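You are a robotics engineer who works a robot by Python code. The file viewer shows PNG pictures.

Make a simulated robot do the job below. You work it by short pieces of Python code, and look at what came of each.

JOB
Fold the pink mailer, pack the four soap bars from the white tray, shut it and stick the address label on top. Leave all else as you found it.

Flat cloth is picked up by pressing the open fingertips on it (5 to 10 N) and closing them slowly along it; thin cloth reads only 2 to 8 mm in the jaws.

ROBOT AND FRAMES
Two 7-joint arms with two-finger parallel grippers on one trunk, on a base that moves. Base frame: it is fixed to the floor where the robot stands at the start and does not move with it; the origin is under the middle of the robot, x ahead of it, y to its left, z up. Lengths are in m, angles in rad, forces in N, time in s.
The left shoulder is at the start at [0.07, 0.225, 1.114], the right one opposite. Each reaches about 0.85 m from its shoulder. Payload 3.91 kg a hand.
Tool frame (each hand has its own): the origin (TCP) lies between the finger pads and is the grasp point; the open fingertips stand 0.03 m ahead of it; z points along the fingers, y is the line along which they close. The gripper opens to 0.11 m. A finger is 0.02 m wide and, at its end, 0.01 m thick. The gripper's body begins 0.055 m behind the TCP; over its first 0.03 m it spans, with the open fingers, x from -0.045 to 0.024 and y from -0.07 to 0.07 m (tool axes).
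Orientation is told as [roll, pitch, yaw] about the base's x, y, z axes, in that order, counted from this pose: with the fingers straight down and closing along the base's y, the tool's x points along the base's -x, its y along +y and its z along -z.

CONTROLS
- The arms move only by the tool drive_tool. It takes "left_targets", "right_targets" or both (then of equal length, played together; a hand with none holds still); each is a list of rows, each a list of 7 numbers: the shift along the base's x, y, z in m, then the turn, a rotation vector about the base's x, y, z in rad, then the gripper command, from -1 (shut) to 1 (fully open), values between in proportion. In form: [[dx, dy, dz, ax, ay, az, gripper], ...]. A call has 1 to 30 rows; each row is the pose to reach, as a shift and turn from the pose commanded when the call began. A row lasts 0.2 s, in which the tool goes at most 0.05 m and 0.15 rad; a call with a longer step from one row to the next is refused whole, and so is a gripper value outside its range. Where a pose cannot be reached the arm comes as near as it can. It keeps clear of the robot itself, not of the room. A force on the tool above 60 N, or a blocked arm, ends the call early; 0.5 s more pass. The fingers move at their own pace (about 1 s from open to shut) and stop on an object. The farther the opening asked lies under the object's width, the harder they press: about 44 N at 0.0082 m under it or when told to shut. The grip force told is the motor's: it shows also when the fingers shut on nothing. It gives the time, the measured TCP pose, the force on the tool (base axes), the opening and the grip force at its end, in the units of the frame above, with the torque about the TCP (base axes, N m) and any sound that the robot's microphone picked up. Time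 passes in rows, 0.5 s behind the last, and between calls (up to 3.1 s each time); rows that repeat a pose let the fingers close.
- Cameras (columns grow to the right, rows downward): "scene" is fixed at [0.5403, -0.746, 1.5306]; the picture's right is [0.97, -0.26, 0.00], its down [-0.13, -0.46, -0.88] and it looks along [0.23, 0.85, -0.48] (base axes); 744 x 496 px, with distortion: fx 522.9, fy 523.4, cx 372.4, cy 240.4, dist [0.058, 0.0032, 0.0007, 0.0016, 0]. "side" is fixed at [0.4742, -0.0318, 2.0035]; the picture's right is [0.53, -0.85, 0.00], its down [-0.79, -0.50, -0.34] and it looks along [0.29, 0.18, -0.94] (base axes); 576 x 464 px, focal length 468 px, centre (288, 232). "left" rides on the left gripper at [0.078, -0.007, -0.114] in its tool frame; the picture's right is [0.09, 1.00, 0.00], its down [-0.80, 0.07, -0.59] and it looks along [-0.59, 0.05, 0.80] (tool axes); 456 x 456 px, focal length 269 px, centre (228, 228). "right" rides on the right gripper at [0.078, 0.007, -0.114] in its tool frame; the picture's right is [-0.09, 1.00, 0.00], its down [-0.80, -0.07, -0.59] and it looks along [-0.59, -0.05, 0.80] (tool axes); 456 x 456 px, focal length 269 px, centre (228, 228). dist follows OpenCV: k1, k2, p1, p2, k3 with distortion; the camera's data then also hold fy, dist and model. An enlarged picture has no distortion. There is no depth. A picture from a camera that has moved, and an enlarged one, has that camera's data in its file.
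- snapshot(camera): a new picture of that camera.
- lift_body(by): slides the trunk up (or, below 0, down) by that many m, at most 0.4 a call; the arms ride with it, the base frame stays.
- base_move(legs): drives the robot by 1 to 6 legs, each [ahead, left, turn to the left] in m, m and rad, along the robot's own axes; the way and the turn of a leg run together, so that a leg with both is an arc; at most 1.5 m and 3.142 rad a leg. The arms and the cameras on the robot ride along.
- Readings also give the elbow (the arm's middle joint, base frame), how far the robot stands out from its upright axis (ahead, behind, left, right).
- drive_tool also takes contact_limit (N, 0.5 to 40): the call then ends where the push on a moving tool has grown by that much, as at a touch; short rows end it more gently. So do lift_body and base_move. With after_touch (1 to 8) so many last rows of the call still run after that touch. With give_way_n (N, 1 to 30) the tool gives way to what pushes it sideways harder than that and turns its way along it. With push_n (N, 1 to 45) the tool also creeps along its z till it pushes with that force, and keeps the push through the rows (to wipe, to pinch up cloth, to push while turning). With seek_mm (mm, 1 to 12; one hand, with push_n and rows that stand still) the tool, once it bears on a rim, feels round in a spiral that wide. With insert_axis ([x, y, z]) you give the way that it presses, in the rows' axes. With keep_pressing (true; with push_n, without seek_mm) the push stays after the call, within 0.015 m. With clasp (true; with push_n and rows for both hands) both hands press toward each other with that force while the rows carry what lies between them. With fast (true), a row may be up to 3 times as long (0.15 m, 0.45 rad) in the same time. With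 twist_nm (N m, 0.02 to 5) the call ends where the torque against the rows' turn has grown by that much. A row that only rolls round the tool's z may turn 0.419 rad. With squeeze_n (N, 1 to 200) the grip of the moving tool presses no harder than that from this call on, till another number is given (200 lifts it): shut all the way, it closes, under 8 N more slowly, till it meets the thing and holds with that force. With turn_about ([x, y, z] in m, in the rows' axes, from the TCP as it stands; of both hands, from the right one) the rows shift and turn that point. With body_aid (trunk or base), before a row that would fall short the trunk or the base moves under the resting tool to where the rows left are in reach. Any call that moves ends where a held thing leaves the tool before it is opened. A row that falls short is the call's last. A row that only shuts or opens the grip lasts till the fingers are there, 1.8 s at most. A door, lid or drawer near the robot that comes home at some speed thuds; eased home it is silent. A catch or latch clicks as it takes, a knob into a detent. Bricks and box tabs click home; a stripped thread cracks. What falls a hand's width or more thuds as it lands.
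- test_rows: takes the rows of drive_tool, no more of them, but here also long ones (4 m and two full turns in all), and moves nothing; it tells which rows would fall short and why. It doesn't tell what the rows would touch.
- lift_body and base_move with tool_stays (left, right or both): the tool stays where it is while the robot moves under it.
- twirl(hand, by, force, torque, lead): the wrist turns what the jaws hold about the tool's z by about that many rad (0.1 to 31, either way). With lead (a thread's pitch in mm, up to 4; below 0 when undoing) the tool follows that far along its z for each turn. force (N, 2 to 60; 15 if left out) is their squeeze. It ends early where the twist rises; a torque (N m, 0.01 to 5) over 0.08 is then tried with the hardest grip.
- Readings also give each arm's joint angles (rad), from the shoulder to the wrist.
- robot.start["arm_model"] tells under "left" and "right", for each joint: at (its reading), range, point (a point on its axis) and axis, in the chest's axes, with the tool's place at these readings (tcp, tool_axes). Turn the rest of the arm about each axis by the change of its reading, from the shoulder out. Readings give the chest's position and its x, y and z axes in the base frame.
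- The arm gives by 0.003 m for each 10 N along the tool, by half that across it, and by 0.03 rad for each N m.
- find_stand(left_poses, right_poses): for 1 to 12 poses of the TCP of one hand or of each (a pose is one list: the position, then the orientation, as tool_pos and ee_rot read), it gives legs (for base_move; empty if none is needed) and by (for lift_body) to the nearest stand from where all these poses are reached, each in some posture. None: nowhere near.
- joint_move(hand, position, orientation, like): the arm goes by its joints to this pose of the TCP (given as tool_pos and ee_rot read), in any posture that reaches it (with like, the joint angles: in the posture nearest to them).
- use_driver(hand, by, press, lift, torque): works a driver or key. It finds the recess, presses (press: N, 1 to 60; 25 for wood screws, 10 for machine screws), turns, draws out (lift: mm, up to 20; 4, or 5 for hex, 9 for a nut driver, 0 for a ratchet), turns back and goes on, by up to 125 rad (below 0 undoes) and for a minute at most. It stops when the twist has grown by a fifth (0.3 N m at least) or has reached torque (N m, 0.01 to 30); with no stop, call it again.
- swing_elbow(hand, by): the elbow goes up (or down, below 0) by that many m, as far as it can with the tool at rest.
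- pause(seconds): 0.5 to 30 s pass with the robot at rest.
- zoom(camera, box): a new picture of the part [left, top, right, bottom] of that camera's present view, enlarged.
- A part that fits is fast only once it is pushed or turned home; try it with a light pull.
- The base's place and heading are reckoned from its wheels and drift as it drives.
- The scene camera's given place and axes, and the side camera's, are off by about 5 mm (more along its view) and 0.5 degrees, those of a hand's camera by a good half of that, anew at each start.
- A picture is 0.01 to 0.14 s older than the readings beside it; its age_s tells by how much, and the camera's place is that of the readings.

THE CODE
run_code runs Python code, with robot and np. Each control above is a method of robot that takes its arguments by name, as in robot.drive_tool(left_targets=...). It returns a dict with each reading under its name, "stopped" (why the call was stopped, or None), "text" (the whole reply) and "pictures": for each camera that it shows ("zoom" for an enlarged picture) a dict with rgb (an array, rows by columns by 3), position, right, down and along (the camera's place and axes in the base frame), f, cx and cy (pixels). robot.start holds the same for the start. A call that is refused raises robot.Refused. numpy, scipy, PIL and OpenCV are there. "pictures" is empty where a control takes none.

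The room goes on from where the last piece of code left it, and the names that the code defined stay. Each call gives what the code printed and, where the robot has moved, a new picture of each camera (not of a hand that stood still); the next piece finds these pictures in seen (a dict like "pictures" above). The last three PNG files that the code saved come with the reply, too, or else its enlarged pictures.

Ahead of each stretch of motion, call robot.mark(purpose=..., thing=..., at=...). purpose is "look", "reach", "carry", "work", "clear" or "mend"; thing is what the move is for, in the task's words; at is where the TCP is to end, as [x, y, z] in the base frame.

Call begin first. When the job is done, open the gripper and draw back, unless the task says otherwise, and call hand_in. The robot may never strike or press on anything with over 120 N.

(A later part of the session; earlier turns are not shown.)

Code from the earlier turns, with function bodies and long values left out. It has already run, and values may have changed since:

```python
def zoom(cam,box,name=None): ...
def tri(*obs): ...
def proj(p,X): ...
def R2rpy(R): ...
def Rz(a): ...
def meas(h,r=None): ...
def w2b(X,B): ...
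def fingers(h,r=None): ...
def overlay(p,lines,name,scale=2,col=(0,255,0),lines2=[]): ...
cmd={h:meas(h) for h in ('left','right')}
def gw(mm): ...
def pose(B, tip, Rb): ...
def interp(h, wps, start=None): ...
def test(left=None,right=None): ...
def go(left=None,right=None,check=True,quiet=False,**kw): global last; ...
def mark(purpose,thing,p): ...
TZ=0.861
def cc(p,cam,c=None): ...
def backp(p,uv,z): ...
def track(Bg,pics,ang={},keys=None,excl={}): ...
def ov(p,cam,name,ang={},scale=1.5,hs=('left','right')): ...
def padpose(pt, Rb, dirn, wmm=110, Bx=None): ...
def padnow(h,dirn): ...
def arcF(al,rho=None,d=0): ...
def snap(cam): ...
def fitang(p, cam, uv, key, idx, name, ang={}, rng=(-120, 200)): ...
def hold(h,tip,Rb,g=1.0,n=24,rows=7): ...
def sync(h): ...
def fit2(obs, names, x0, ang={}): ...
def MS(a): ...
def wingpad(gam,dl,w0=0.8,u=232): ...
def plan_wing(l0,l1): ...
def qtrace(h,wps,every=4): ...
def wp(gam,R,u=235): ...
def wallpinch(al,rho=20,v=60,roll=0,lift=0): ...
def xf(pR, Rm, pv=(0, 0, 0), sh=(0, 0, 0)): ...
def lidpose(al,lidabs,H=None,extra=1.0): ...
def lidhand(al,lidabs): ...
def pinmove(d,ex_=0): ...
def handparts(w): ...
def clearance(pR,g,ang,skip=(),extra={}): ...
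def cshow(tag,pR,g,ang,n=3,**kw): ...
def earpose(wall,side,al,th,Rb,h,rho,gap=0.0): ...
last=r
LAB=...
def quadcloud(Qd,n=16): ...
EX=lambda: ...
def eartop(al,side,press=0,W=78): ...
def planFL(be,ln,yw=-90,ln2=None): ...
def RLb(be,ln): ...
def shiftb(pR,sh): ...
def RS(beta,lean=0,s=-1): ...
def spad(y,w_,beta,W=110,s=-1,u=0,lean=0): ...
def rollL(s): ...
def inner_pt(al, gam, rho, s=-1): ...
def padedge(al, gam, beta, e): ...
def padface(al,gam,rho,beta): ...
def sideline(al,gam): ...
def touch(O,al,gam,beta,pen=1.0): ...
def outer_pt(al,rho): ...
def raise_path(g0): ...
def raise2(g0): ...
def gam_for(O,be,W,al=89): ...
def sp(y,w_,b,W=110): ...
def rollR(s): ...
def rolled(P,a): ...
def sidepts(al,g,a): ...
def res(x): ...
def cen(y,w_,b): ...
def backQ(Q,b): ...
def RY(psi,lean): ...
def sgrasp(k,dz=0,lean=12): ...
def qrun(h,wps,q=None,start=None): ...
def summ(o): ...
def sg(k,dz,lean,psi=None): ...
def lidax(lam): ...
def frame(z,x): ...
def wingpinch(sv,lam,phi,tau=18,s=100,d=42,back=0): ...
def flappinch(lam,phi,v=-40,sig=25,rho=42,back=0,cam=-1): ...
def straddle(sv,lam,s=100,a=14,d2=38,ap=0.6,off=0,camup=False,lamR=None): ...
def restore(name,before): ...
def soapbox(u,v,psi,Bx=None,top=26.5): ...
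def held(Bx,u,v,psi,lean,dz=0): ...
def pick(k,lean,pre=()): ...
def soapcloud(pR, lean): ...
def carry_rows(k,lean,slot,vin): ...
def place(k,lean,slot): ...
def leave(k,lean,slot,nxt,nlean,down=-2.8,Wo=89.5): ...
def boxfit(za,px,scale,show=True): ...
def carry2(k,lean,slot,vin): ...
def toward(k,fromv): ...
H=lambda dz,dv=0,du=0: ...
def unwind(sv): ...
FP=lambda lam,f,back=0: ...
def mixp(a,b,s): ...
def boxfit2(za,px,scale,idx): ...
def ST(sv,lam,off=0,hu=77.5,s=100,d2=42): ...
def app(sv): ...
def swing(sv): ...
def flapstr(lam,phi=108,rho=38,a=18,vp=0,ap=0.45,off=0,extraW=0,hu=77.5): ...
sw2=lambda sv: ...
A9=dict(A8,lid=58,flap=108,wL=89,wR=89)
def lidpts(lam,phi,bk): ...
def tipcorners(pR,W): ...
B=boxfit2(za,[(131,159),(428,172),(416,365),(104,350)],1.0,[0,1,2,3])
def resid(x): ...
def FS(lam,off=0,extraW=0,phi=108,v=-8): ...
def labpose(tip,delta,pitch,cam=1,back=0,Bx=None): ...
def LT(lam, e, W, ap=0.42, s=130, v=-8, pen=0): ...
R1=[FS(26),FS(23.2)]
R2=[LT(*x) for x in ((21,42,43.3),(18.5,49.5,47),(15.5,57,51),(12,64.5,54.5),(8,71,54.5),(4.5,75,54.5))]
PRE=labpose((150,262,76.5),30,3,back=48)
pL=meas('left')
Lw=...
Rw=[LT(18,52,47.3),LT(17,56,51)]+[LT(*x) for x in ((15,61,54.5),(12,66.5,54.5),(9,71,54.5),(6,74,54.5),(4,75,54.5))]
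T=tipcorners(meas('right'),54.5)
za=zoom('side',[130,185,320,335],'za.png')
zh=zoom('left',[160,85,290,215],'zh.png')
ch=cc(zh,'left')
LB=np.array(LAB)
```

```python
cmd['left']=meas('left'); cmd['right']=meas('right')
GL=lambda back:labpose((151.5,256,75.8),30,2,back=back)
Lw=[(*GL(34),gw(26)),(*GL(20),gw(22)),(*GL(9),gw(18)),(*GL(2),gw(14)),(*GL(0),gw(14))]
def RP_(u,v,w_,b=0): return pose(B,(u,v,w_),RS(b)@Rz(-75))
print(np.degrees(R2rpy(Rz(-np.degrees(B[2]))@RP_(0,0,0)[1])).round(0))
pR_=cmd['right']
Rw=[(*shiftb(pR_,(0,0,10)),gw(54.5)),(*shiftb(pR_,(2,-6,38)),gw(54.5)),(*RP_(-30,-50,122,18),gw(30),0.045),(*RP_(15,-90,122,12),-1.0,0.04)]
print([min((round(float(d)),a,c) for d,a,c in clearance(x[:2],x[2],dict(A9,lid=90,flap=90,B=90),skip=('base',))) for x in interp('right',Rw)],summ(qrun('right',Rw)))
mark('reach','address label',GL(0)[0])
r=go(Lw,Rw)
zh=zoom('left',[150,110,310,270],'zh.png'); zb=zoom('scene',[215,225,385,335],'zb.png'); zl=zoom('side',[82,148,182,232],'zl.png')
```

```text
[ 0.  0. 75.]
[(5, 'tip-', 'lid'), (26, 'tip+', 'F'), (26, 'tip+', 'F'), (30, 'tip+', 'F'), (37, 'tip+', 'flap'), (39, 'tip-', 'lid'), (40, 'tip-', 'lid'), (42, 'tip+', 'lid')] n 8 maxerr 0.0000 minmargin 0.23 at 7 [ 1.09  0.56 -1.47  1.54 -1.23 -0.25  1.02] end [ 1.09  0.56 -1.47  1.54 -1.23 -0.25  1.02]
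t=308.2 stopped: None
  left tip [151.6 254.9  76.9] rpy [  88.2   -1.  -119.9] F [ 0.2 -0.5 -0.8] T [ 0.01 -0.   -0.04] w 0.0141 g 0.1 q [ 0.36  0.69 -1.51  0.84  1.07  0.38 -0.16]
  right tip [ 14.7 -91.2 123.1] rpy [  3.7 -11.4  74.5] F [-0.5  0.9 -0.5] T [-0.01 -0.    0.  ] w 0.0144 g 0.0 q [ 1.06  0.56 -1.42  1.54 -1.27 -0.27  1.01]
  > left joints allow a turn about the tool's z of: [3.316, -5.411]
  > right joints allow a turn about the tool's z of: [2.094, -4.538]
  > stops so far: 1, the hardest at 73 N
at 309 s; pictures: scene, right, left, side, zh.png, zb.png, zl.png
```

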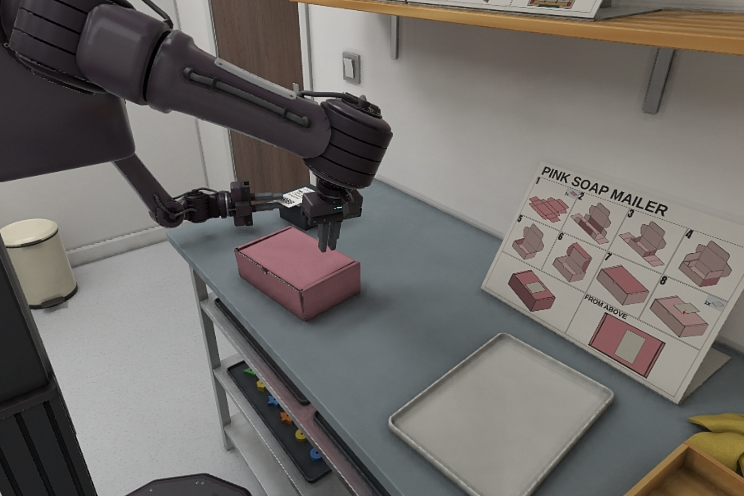

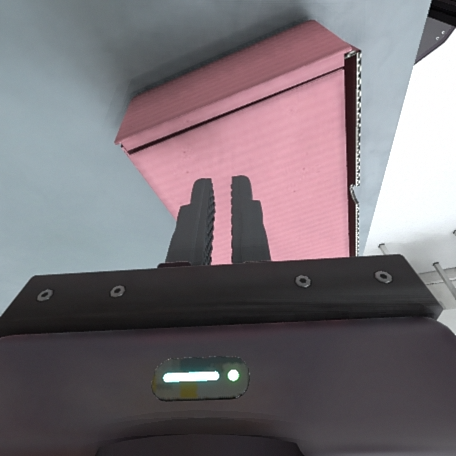

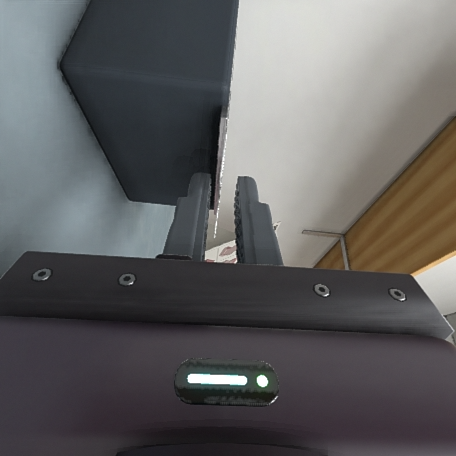

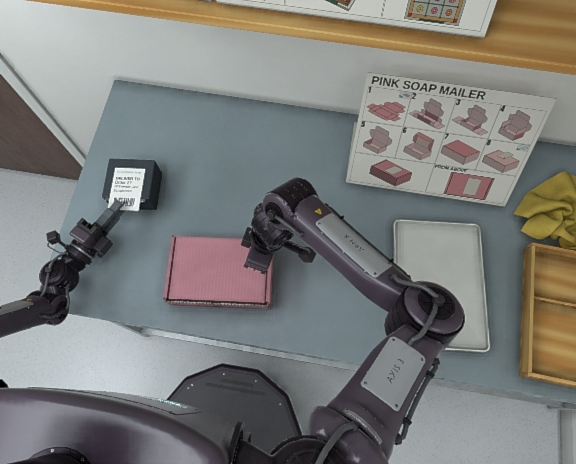

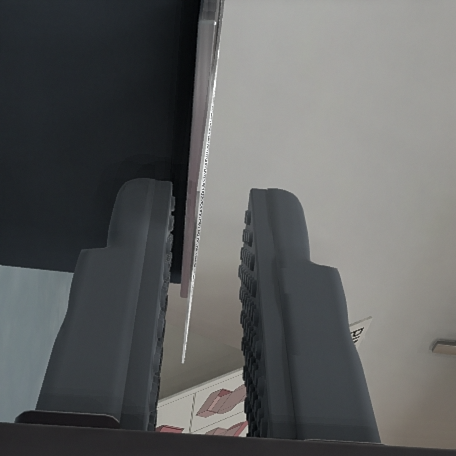

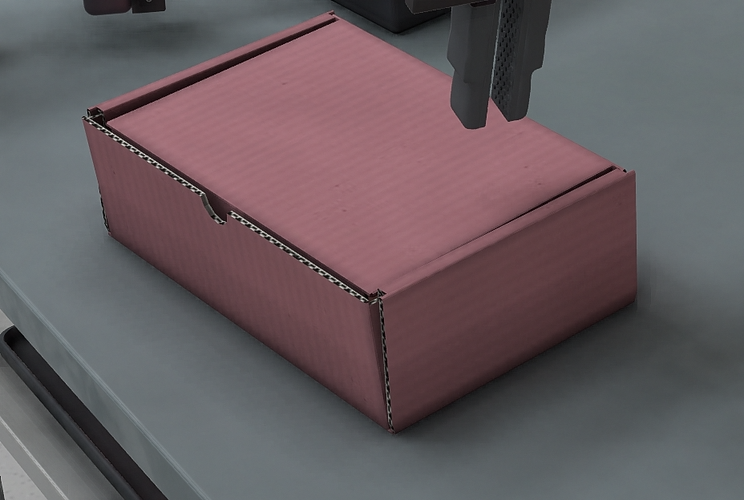

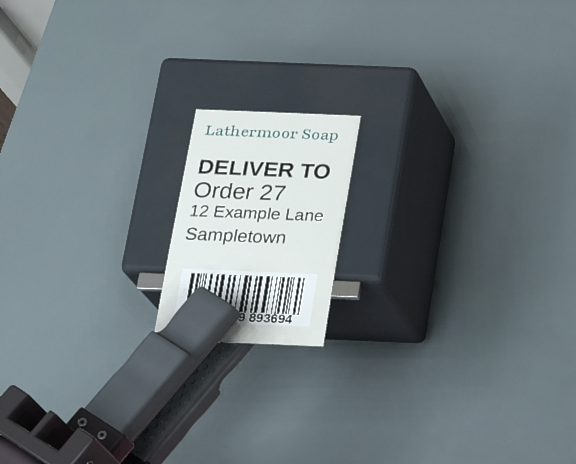

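```python
c0=shiftb(cmd['left'],(0,0,-1.6))
mark('reach','address label',c0[0])
r=go(left=[(*c0,gw(14)),(*c0,-1.0)],squeeze_n=25)
G0=meas('left')
mark('carry','address label',shiftb(c0,(-20,0,14))[0])
r=go(left=[(*shiftb(c0,s),-1.0) for s in ((-2,0,2),(-6,0,5),(-12,0,9),(-20,0,14))],contact_limit=12)
zl=zoom('side',[82,148,182,232],'zl.png'); zb=zoom('scene',[230,160,350,245],'zb.png'); zh=zoom('left',[120,0,340,220],'zh.png')
```

```text
t=309.9 stopped: None
  left tip [152.7 254.8  74.8] rpy [  88.5   -0.9 -120. ] F [-1.9  0.4  2.5] T [ 0.01 -0.17 -0.05] w 0.0003 g 35.6 q [ 0.36  0.67 -1.51  0.81  1.08  0.39 -0.16]
  right tip [ 14.8 -91.3 123.2] rpy [  3.7 -11.5  74.4] F [0.5 0.5 0.7] T [ 0.    0.01 -0.01] w 0.0 g 21.5 q [ 1.06  0.56 -1.42  1.54 -1.27 -0.27  1.01]
  > left joints allow a turn about the tool's z of: [3.316, -5.411]
  > stops so far: 1, the hardest at 73 N
t=311.4 stopped: None
  left tip [129.7 255.2  88.4] rpy [  88.2   -0.9 -119.9] F [-0.  -0.4 -0.8] T [ 0.   -0.04 -0.01] w 0.0003 g 36.0 q [ 0.35  0.78 -1.55  1.    1.09  0.33 -0.22]
  right tip [ 14.7 -91.  123.2] rpy [  3.7 -11.5  74.4] F [0.1 0.3 0.5] T [-0.02  0.    0.02] w 0.0 g 21.4 q [ 1.06  0.56 -1.42  1.54 -1.27 -0.27  1.01]
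  > left joints allow a turn about the tool's z of: [3.142, -5.236]
  > stops so far: 1, the hardest at 73 N
at 311 s; pictures: scene, right, left, side, zl.png, zb.png, zh.png
```

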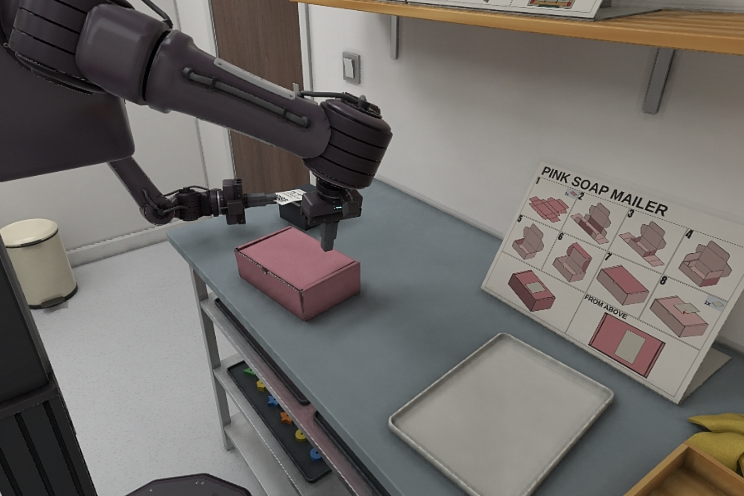

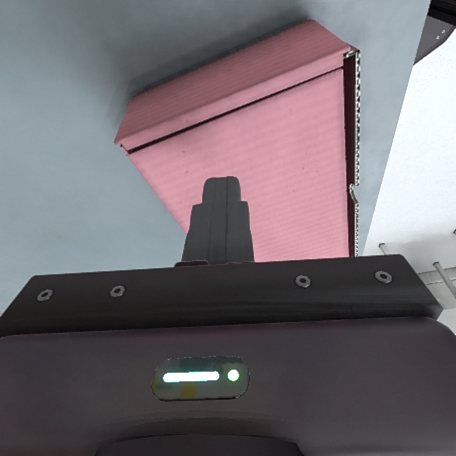

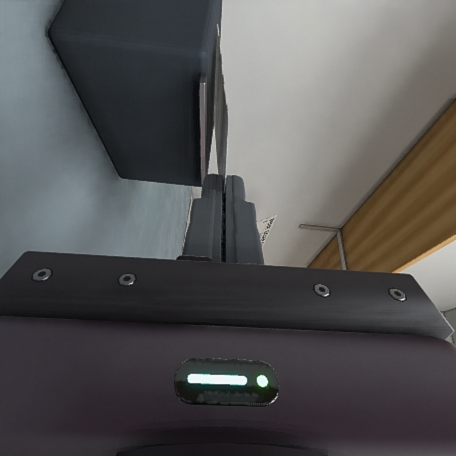

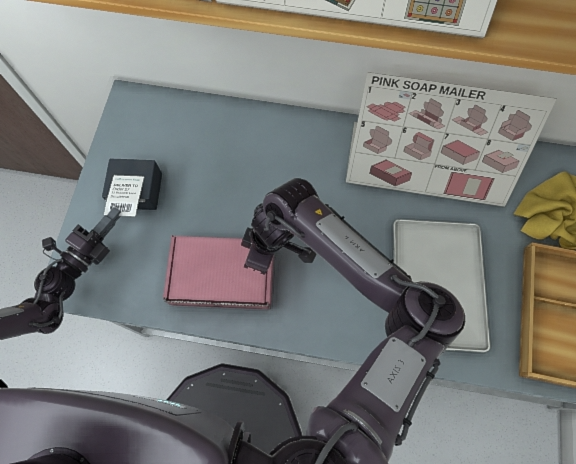

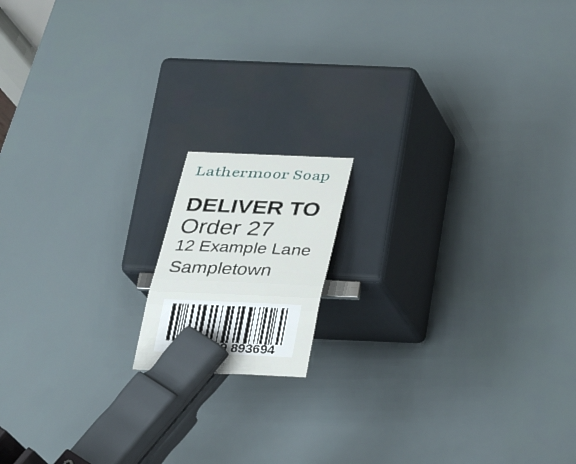

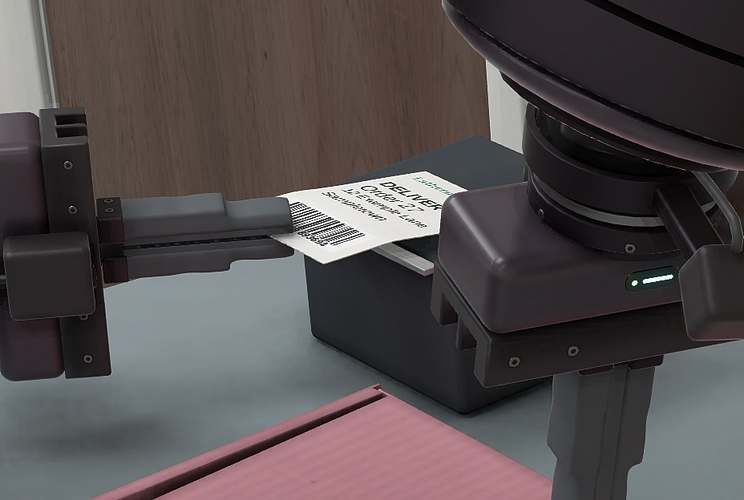

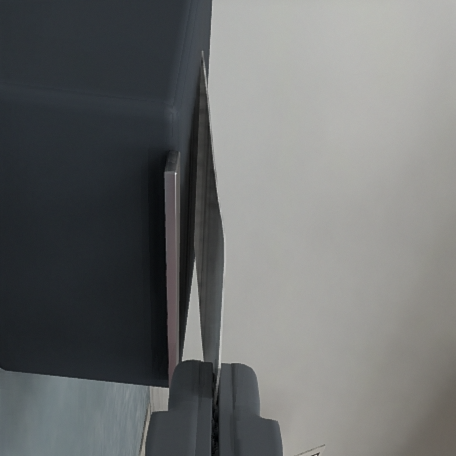

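```python
cmd['left']=meas('left')
AC=dict(A9,lid=90,flap=90,B=90,F=84,wL=90,wR=90)
Lw=[(*labpose(t,30,p_),-1.0,0.035) for t,p_ in (((115,252,108),2),((70,235,124),3),((5,185,128),4),((-38,105,126),5),((-42,35,122),6),((-41,4,116),6))]
print([min((round(float(d)),a,c) for d,a,c in clearance(x[:2],-1,AC,extra=EX(),skip=('base',))) for x in interp('left',Lw)],summ(qrun('left',Lw)))
print(test(left=Lw))
mark('carry','address label',labpose((-41,4,93),30,6)[0])
r=go(left=Lw)
za=zoom('side',[150,205,300,325],'za.png'); zb=zoom('scene',[215,205,375,325],'zb.png'); zh=zoom('left',[100,0,340,240],'zh.png')
```

```text
[(26, 'tip-', 'disp'), (49, 'tip-', 'disp'), (70, 'body', 'table'), (72, 'body', 'table'), (74, 'body', 'table'), (67, 'tip-', 'oL'), (48, 'tip-', 'oL'), (37, 'fing-', 'oL'), (33, 'fing-', 'oL'), (30, 'body', 'F'), (21, 'body', 'F'), (22, 'body', 'F'), (21, 'body', 'F')] n 13 maxerr 0.0000 minmargin 0.34 at 5 [ 0.12  0.95 -1.52  1.59  1.13  0.22 -0.63] end [-0.01  0.53 -1.4   1.57  1.01  0.14 -1.03]
every row is in reach
t=315.0 stopped: None
  left tip [-38.4   4.7 115.3] rpy [  84.7   -3.1 -120.1] F [-0.6 -0.   0. ] T [-0.02 -0.02  0.  ] w 0.0003 g 36.5 q [ 0.17  0.54 -1.65  1.53  1.17  0.02 -0.93]
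  right tip [ 14.7 -91.9 122.3] rpy [  3.7 -11.5  74.5] F [0.1 0.6 0.2] T [0.01 0.   0.02] w 0.0 g 21.2 q [ 1.06  0.56 -1.42  1.54 -1.27 -0.27  1.01]
  > left joints allow a turn about the tool's z of: [2.094, -4.887]
  > stops so far: 1, the hardest at 73 N
at 315 s; pictures: scene, left, side, za.png, zb.png, zh.png
```

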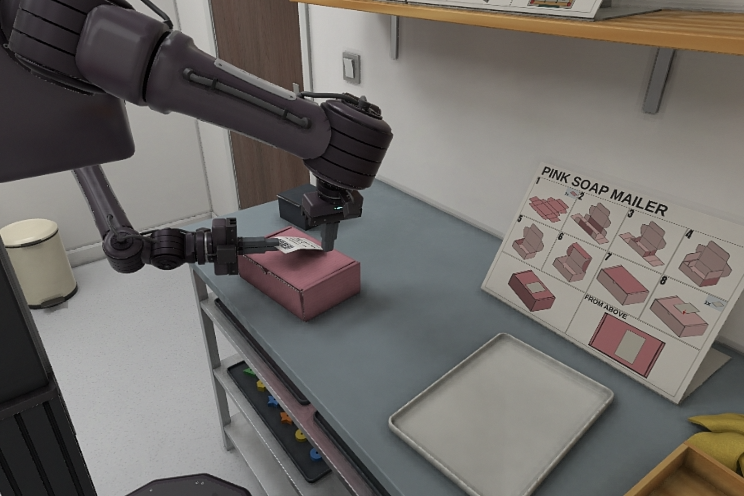

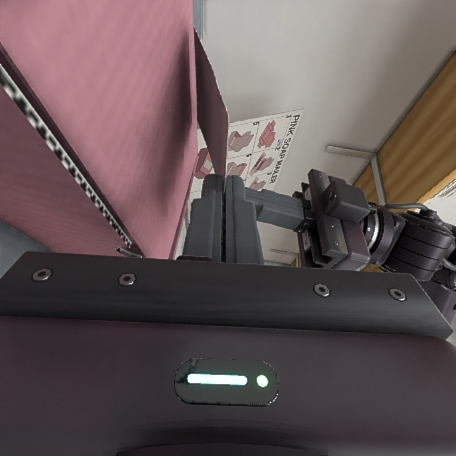

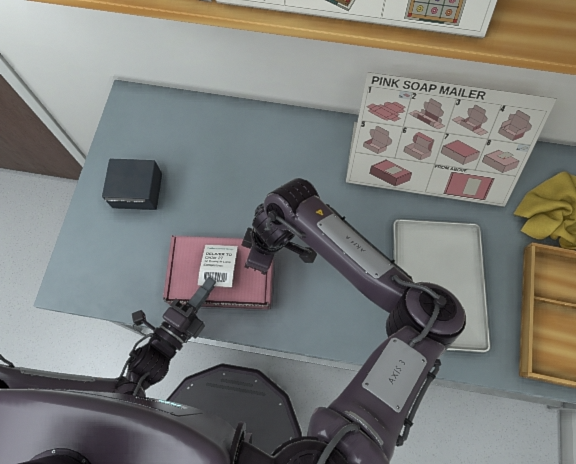

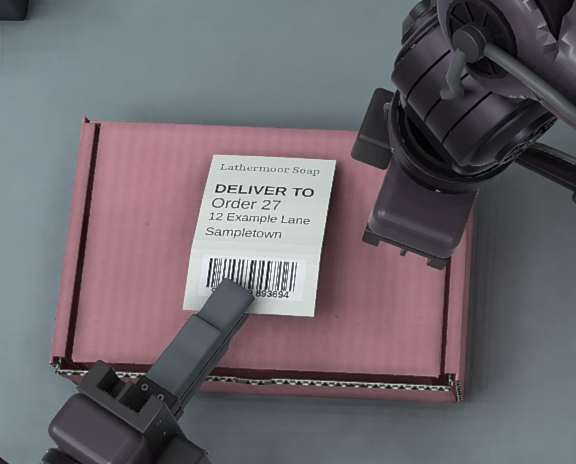

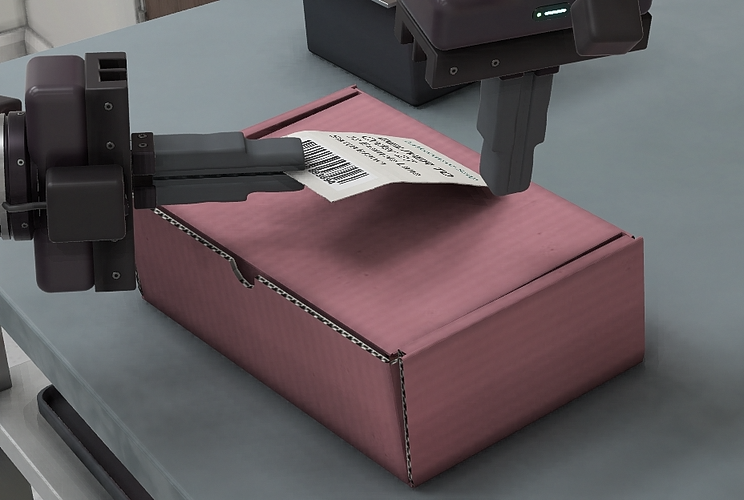

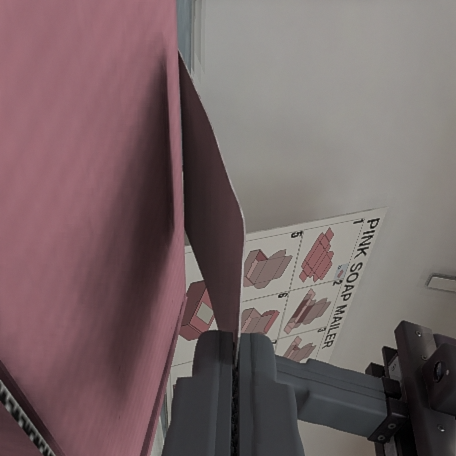

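```python
ca=cc(za,'side'); cb=cc(zb,'scene'); ch=cc(zh,'left')
for nm,obs in (('far left',[(ca,212,154),(ch,178,52)]),('far right',[(ca,336,159),(ch,184,232)]),('near right',[(ca,315,317),(cb,332,203)]),('near left',[(ca,182,309),(ch,244,222)]),('far right2',[(ca,336,159),(cb,491,186)]),('far left2',[(ca,212,154),(cb,414,139)])):
    x,e=tri(*obs); print(nm,w2b(x,B).round(1),round(e[0]*1000,1))
Q=w2b(backp(ca,np.array([(101,124),(85,368),(441,377)],float),TZ+0.0765),B); print('lid corners',Q.round(1))
Bc=boxfit2(za,[(88,121),(452,383),(57,361)],1.0,[0,2,3])
```

```text
far left [55.9 38.2 80. ] 0.4
far right [ 56.1 -39.4  79.9] 0.0
near right [-53.2 -40.4 118.3] 0.3
near left [-41.2  48.4 110.4] 12.7
far right2 [ 51.6 -38.9  86.1] 2.7
far left2 [55.3 37.2 82.6] 0.5
lid corners [[  73.4  110.3   76.5]
 [ -81.2   99.8   76.5]
 [ -76.6 -113.1   76.5]]
shift [-0.2 -0.5] turn 0.03 res [ 2.5 -0.3 -2.1 -1.7 -0.3  2.1]
at 315 s; pictures: none, as the robot has not moved
```

```python
cmd['left']=meas('left'); cmd['right']=meas('right')
c0=cmd['left']
Lw=[(*shiftb(c0,s),-1.0) for s in ((0.5,0.2,-5),(-0.5,0.4,-11),(-1.5,0.5,-17),(-2.3,0.5,-21.5),(-2.3,0.5,-21.5))]
def PR(u,v,w_,b=4): return pose(B,(u,v,w_),RS(b)@Rz(-88))
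Rw=[(*PR(20,-70,120,10),-1.0),(*PR(28,-45,116,8),-1.0),(*PR(35,-20,108,6),-1.0),(*PR(39,-4,96,4),-1.0),(*PR(40,0,85,3),-1.0)]
print(test(Lw,Rw+[(*PR(40,0,72,3),-1.0)]),summ(qrun('right',Rw)))
mark('carry','address label',Lw[-1][0])
r=go(Lw,Rw)
mark('work','address label',PR(40,0,76,3)[0])
r=go(right=[(*PR(40,0,w_,3),-1.0) for w_ in (81,77,74,71.5,69.5)],contact_limit=10)
zb=zoom('scene',[215,205,375,325],'zb.png'); zh=zoom('left',[100,0,340,240],'zh.png'); zr=zoom('right',[90,40,350,300],'zr.png')
```

```text
every row is in reach n 6 maxerr 0.0000 minmargin 0.21 at 0 [ 1.1   0.51 -1.47  1.51 -1.26 -0.26  0.93] end [ 1.17  0.1  -1.67  1.14 -1.23 -0.27  0.92]
t=316.7 stopped: None
  left tip [-41.5   5.9  93.9] rpy [  84.9   -3.3 -120. ] F [-0.1  0.8  0.4] T [-0.06 -0.    0.  ] w 0.0003 g 35.8 q [ 0.14  0.5  -1.64  1.44  1.17  0.05 -0.88]
  right tip [40.1  2.2 84.7] rpy [-0.2 -3.  88.1] F [ 1.2  0.3 -0.5] T [0.02 0.01 0.  ] w 0.0 g 21.7 q [ 1.12  0.12 -1.58  1.15 -1.27 -0.35  0.88]
  > left joints allow a turn about the tool's z of: [2.269, -4.887]
  > right joints allow a turn about the tool's z of: [2.443, -4.538]
  > stops so far: 1, the hardest at 73 N
t=318.2 stopped: stopped in row 5 (right hand): the force on the tool changed by as much as was asked; the commanded pose now lies on the row's line, as far along as the tool got
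  left tip [-39.5   6.6  93.3] rpy [  84.7   -3.1 -119.9] F [-0.2  0.  -0.7] T [0.03 0.03 0.  ] w 0.0003 g 36.1 q [ 0.14  0.5  -1.64  1.43  1.17  0.05 -0.88]
  right tip [39.4  2.1 75.9] rpy [-0.3 -2.9 88.1] F [-0.8  0.7  1.4] T [ 0.   -0.01  0.02] w 0.0 g 22.0 q [ 1.11  0.11 -1.58  1.12 -1.25 -0.36  0.87]
  > right joints allow a turn about the tool's z of: [2.967, -4.538]
  > stops so far: 1, the hardest at 73 N
  > stopped in row 5 (right hand): the force on the tool changed by as much as was asked; the commanded pose now lies on the row's line, as far along as the tool got
at 318 s; pictures: scene, right, left, side, zb.png, zh.png, zr.png
```

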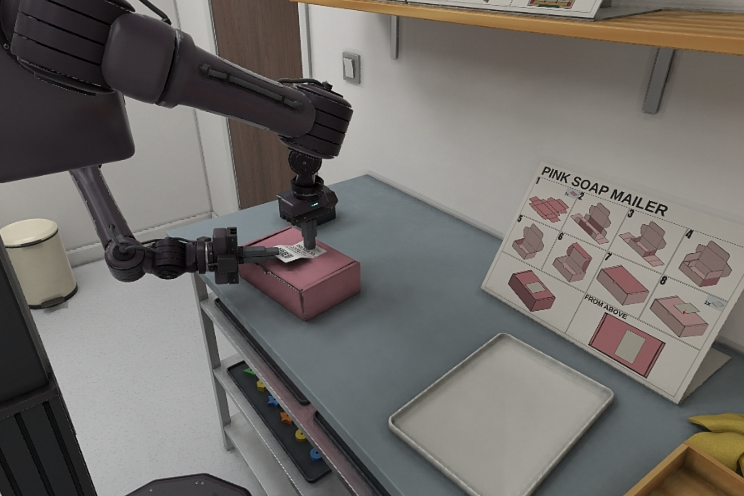

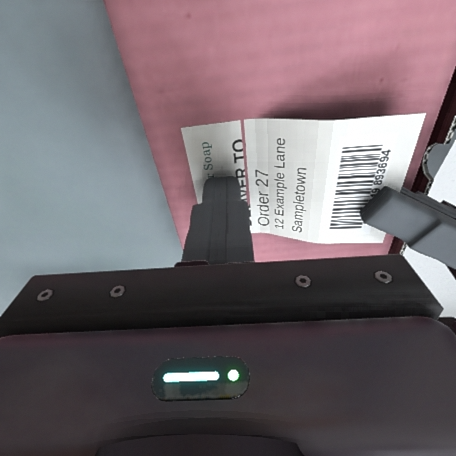

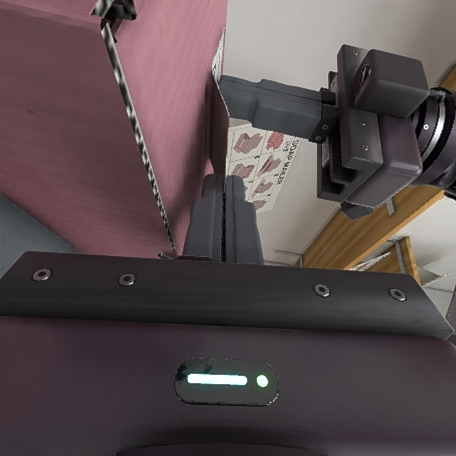

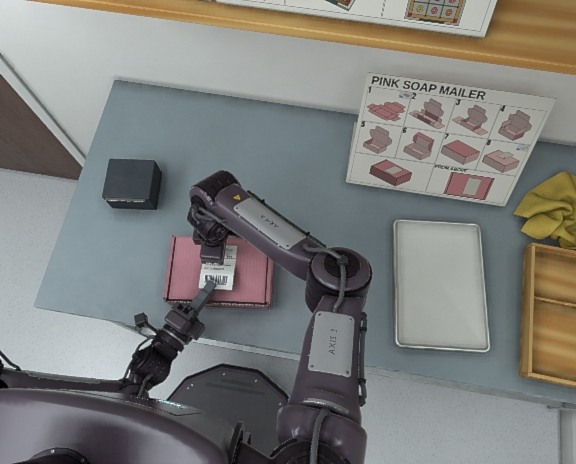

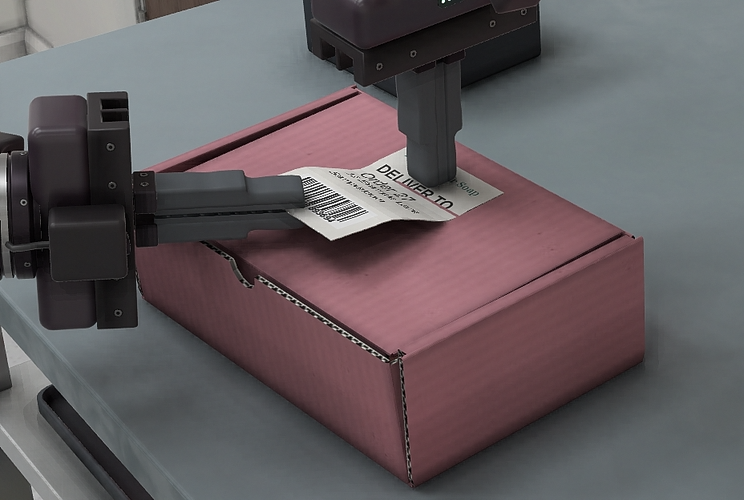

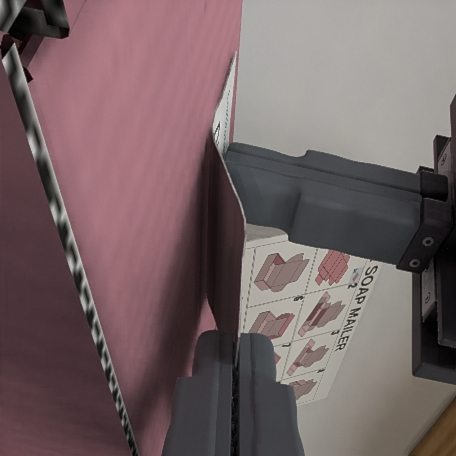

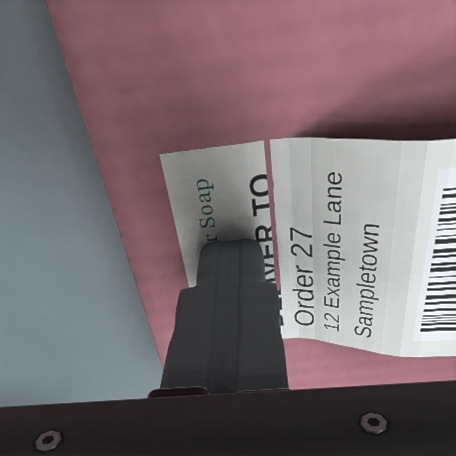

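```python
sync('right'); cmd['left']=meas('left'); c0=cmd['left']; zL=Rz(-np.degrees(B[2]))@c0[1][:,2]
Rw=[(*shiftb(cmd['right'],(0,0,-1.5)),-1.0)]
c1=shiftb(c0,(0,0,2.5))
Lw=[(*c1,gw(4)),(*c1,gw(8)),(*shiftb(c1,-10*zL),gw(8)),(*shiftb(c1,-24*zL),gw(8)),(*shiftb(c1,-42*zL+[0,3,4]),gw(12)),(*labpose((-92,75,125),33,12),gw(40),0.04),(*labpose((-85,200,175),38,22),gw(80),0.045)]
print([min((round(float(d)),a,c) for d,a,c in clearance(x[:2],x[2],AC,extra=EX(),skip=('base',))) for x in interp('left',Lw)],summ(qrun('left',Lw)))
mark('clear','address label',Lw[-1][0])
r=go(Lw,Rw)
zb=zoom('scene',[215,205,375,325],'zb.png'); zr=zoom('right',[150,40,456,300],'zr.png')
```

```text
[(3, 'fing-', 'lid'), (1, 'fing-', 'lid'), (2, 'fing-', 'flap'), (3, 'fing-', 'flap'), (9, 'fing-', 'F'), (13, 'tip-', 'F'), (19, 'tip-', 'F'), (26, 'tip-', 'F'), (42, 'tip-', 'F'), (65, 'tip-', 'F'), (93, 'tip-', 'oL')] n 11 maxerr 0.0000 minmargin 0.33 at 0 [ 0.12  0.51 -1.6   1.45  1.14  0.07 -0.9 ] end [-0.09  1.38 -1.43  2.07  0.9   0.21 -0.6 ]
t=321.9 stopped: None
  left tip [-85.1 197.9 175.8] rpy [  72.6  -13.3 -125.8] F [-0.5  0.1  0.1] T [0.01 0.03 0.  ] w 0.0803 g 0.0 q [ 0.16  1.37 -1.71  2.07  0.96  0.19 -0.59]
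  right tip [40.5  2.2 75.5] rpy [-0.1 -2.9 87.9] F [-1.3  0.9  4.9] T [-0.03  0.06 -0.05] w 0.0 g 21.7 q [ 1.11  0.11 -1.58  1.13 -1.25 -0.35  0.86]
  > left joints allow a turn about the tool's z of: [2.443, -3.491]
  > right joints allow a turn about the tool's z of: [2.967, -4.538]
  > stops so far: 1, the hardest at 73 N
at 322 s; pictures: scene, left, side, zb.png, zr.png
```

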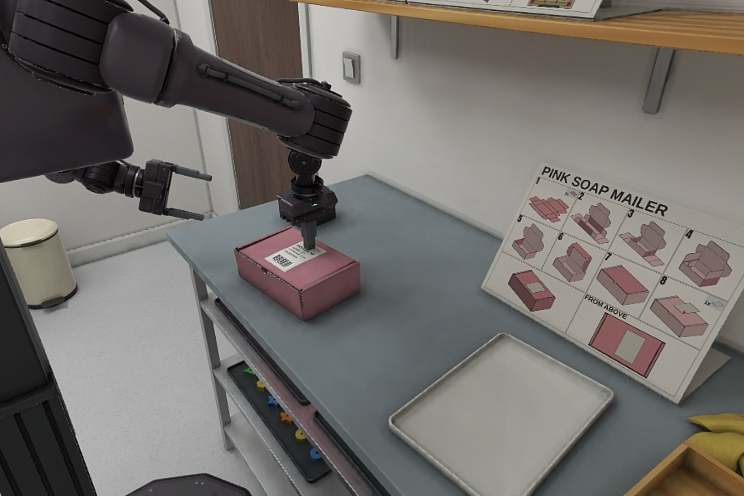

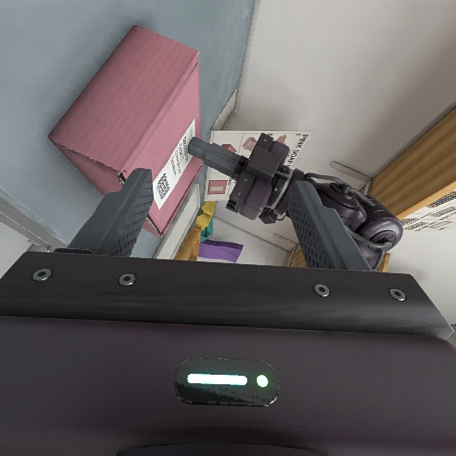

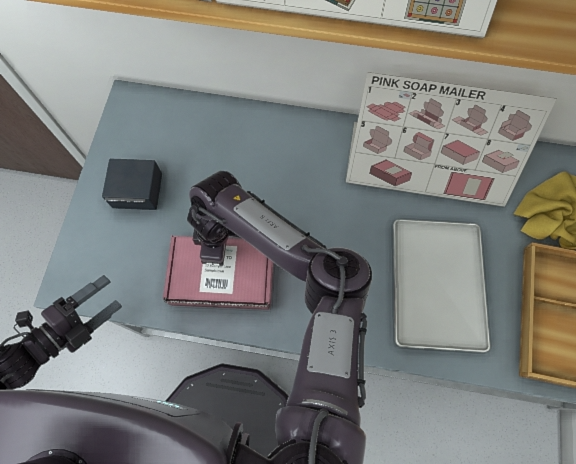

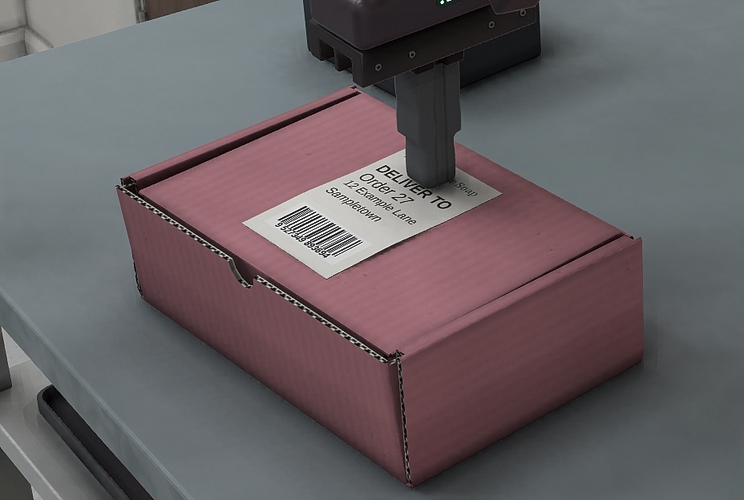

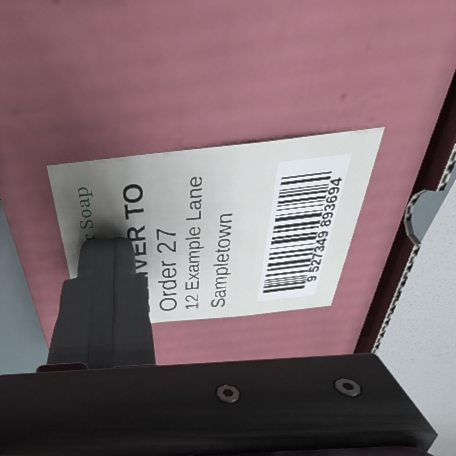

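```python
sync('right')
mark('work','address label',PR(-44,0,75,3)[0])
r=go(right=[(*shiftb(cmd['right'],(0,0,-2.5)),-1.0)]*2,quiet=True); print(40,last['right_ft_force'],r['stopped'])
u0=40.5
for u,wc in ((13.5,75.6),(-15,75.1),(-44,74.6)):
    w=[(*PR(u0-1,1,wc+5,3),-1.0),(*PR((u0+u)/2,0.5,wc+8,3),-1.0),(*PR(u,0,wc+5,3),-1.0),(*PR(u,0,wc-0.5,3),-1.0),(*PR(u,0,wc-4.5,3),-1.0),(*PR(u,0,wc-4.5,3),-1.0)]
    r=go(right=w,quiet=True); u0=u
    print(u,w2b(meas('right')[0]+0.03*meas('right')[1][:,2],B).round(1),last['right_ft_force'],r['stopped'],[l for l in r['text'].split('\n') if 'heard' in l])
    assert not r['stopped'] and last['right_ft_force'][2]<30
zb=zoom('scene',[215,205,375,325],'zb.png')
```

```text
40 [-1.2, -2.3, 10.2] None
13.5 [12.7 -2.2 76.1] [-0.5, -2.4, 9.7] None []
-15 [-15.   -0.6  75.6] [0.5, -1.2, 9.2] None []
-44 [-44.8  -1.3  75.3] [0.9, -1.9, 7.6] None []
at 327 s; pictures: scene, right, side, zb.png
```

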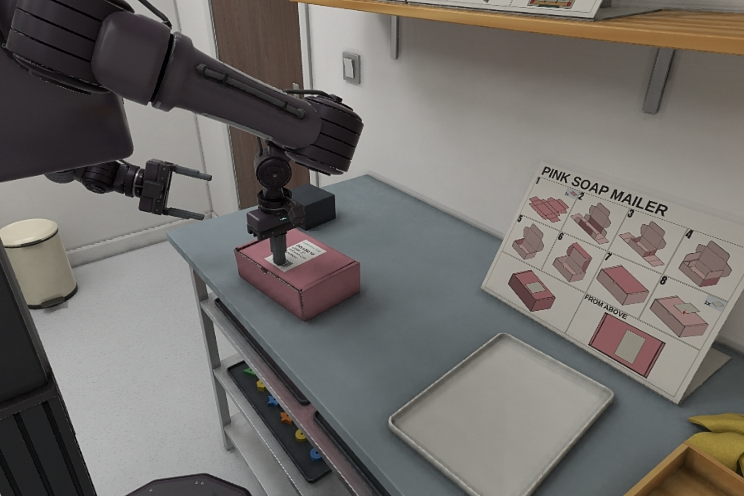

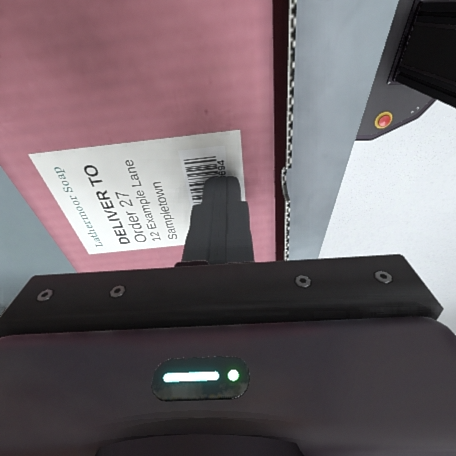

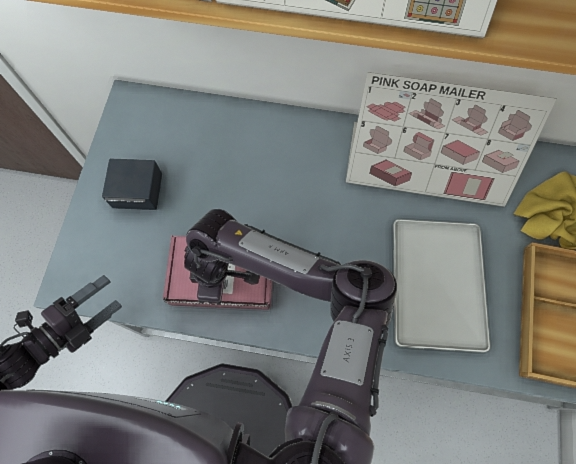

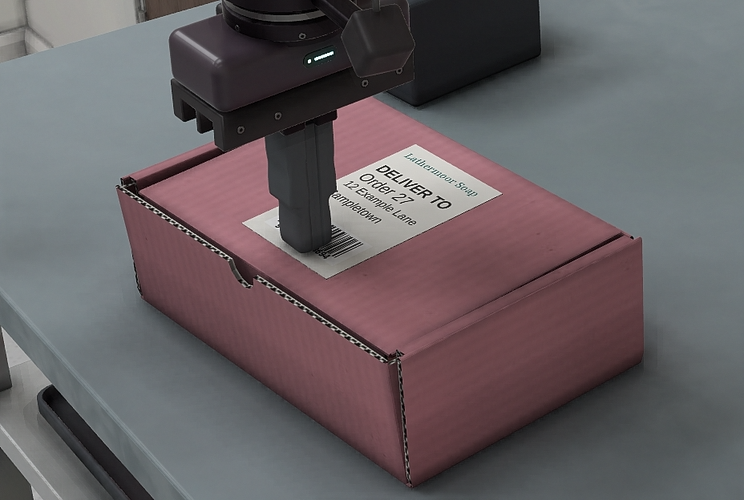

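```python
sync('right')
Rw=[(*PR(-44,-1,88,3),-1.0),(*PR(-48,-20,120,7),gw(20),0.04),(*PR(-60,-110,170,16),gw(70),0.045),(*PR(-75,-230,215,25),gw(80),0.045)]
mark('clear','mailer',Rw[-1][0])
r=go(right=Rw)
zb=zoom('scene',[220,210,375,330],'zb.png'); za=zoom('side',[150,215,295,325],'za.png')
lf=snap('left'); zl=zoom('left',[30,10,250,250],'zl.png')
```

```text
t=329.5 stopped: None
  left tip [-85.  198.  174.9] rpy [  72.5  -13.3 -125.7] F [ 0.  -0.6 -0.6] T [ 0.01 -0.03 -0.02] w 0.0803 g 0.0 q [ 0.16  1.37 -1.71  2.07  0.96  0.19 -0.59]
  right tip [ -76.4 -231.1  213.9] rpy [  0.9 -25.3  88.1] F [ 0.7 -1.  -0.3] T [ 0.02 -0.01 -0.03] w 0.0796 g 0.0 q [ 1.17  1.29 -1.45  2.   -1.14  0.16  0.6 ]
  > right joints allow a turn about the tool's z of: [2.443, -3.665]
  > stops so far: 1, the hardest at 73 N
at 330 s; pictures: scene, right, side, zb.png, za.png, zl.png
```

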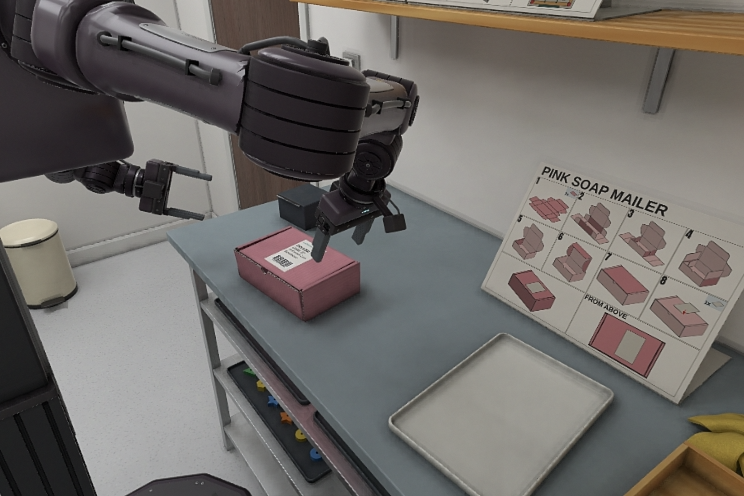

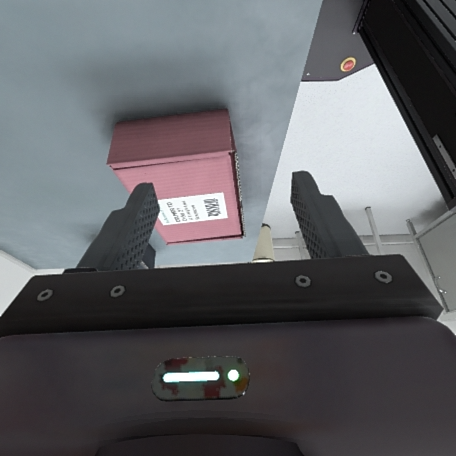

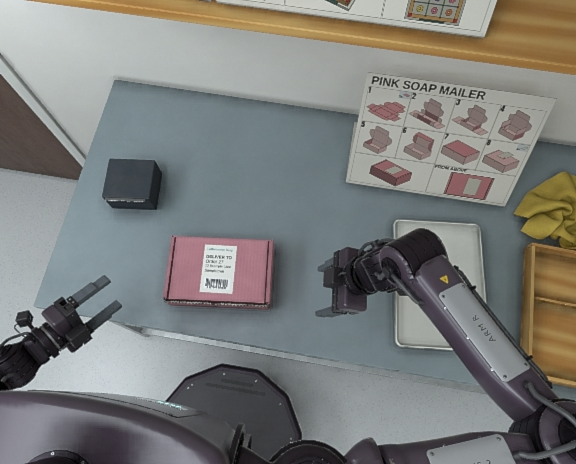

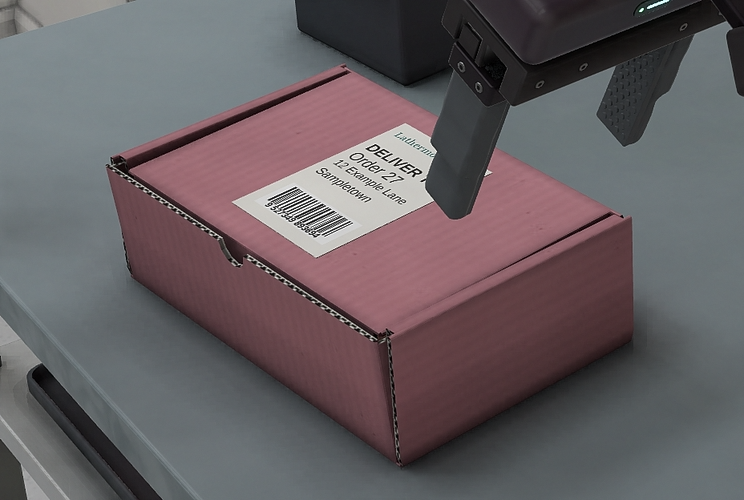

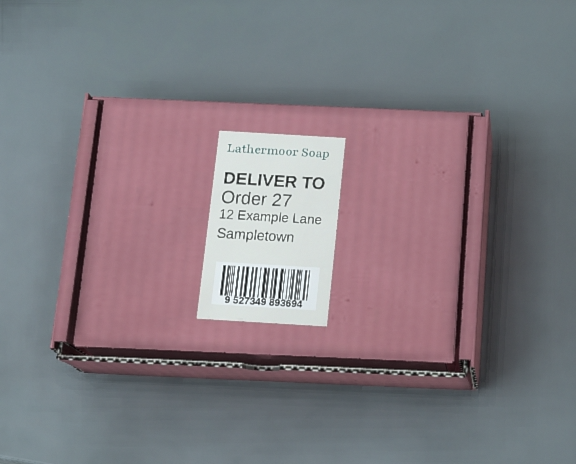

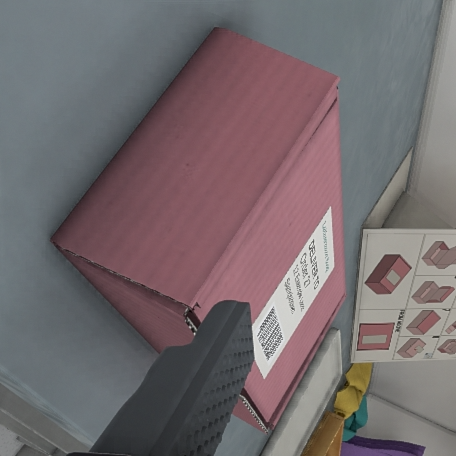

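```python
r=robot.pause(seconds=5); print([l for l in r['text'].split('\n') if 'heard' in l or 'stops' in l])
za2=zoom('side',[150,215,295,325]); zb2=zoom('scene',[220,210,375,330]); ca=cc(za2,'side'); cb=cc(zb2,'scene')
print('change after the wait',np.abs(za2['rgb'].astype(float)-za['rgb']).mean().round(2),np.abs(zb2['rgb'].astype(float)-zb['rgb']).mean().round(2))
Lq=w2b(backp(ca,np.array([(219,131),(346,138),(327,326),(197,319)],float),TZ+0.077),B); Dq=w2b(backp(ca,np.array([(104,99),(470,116),(453,364),(74,343)],float),TZ+0.077),B)
print('label',Lq[:,:2].round(1).tolist(),Lq.mean(0).round(1),'lid centre',Dq.mean(0).round(1))
for nm,a,b in (('lid front left',(74,343),(130,173)),('front wall top left',(55,353),(108,168)),('front wall top right',(468,377),(383,342))):
    x,e=tri((ca,*a),(cb,*b)); print(nm,w2b(x,B).round(1),round(e[0]*1000,1))
from PIL import Image
s0=robot.start['pictures']; 
for cam in ('side','scene'):
    now=snap(cam)['rgb']; Image.fromarray(np.hstack([np.array(s0[cam]['rgb']),np.array(now)]).astype(np.uint8)).save(cam+'_cmp.png')
```

```text
['stops so far: 1, the hardest at 73 N']
change after the wait 0.85 1.01
label [[56.9, 38.7], [56.1, -38.1], [-59.1, -36.8], [-58.6, 39.0]] [-1.2  0.7 77. ] lid centre [-1.6 -1.  77. ]
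lid front left [-74.8 110.3  70.6] 0.1
front wall top left [-81.8 120.1  72.6] 0.4
front wall top right [ -83.2 -121.3   76.3] 1.9
at 335 s; pictures: scene, side, side_cmp.png, scene_cmp.png
```

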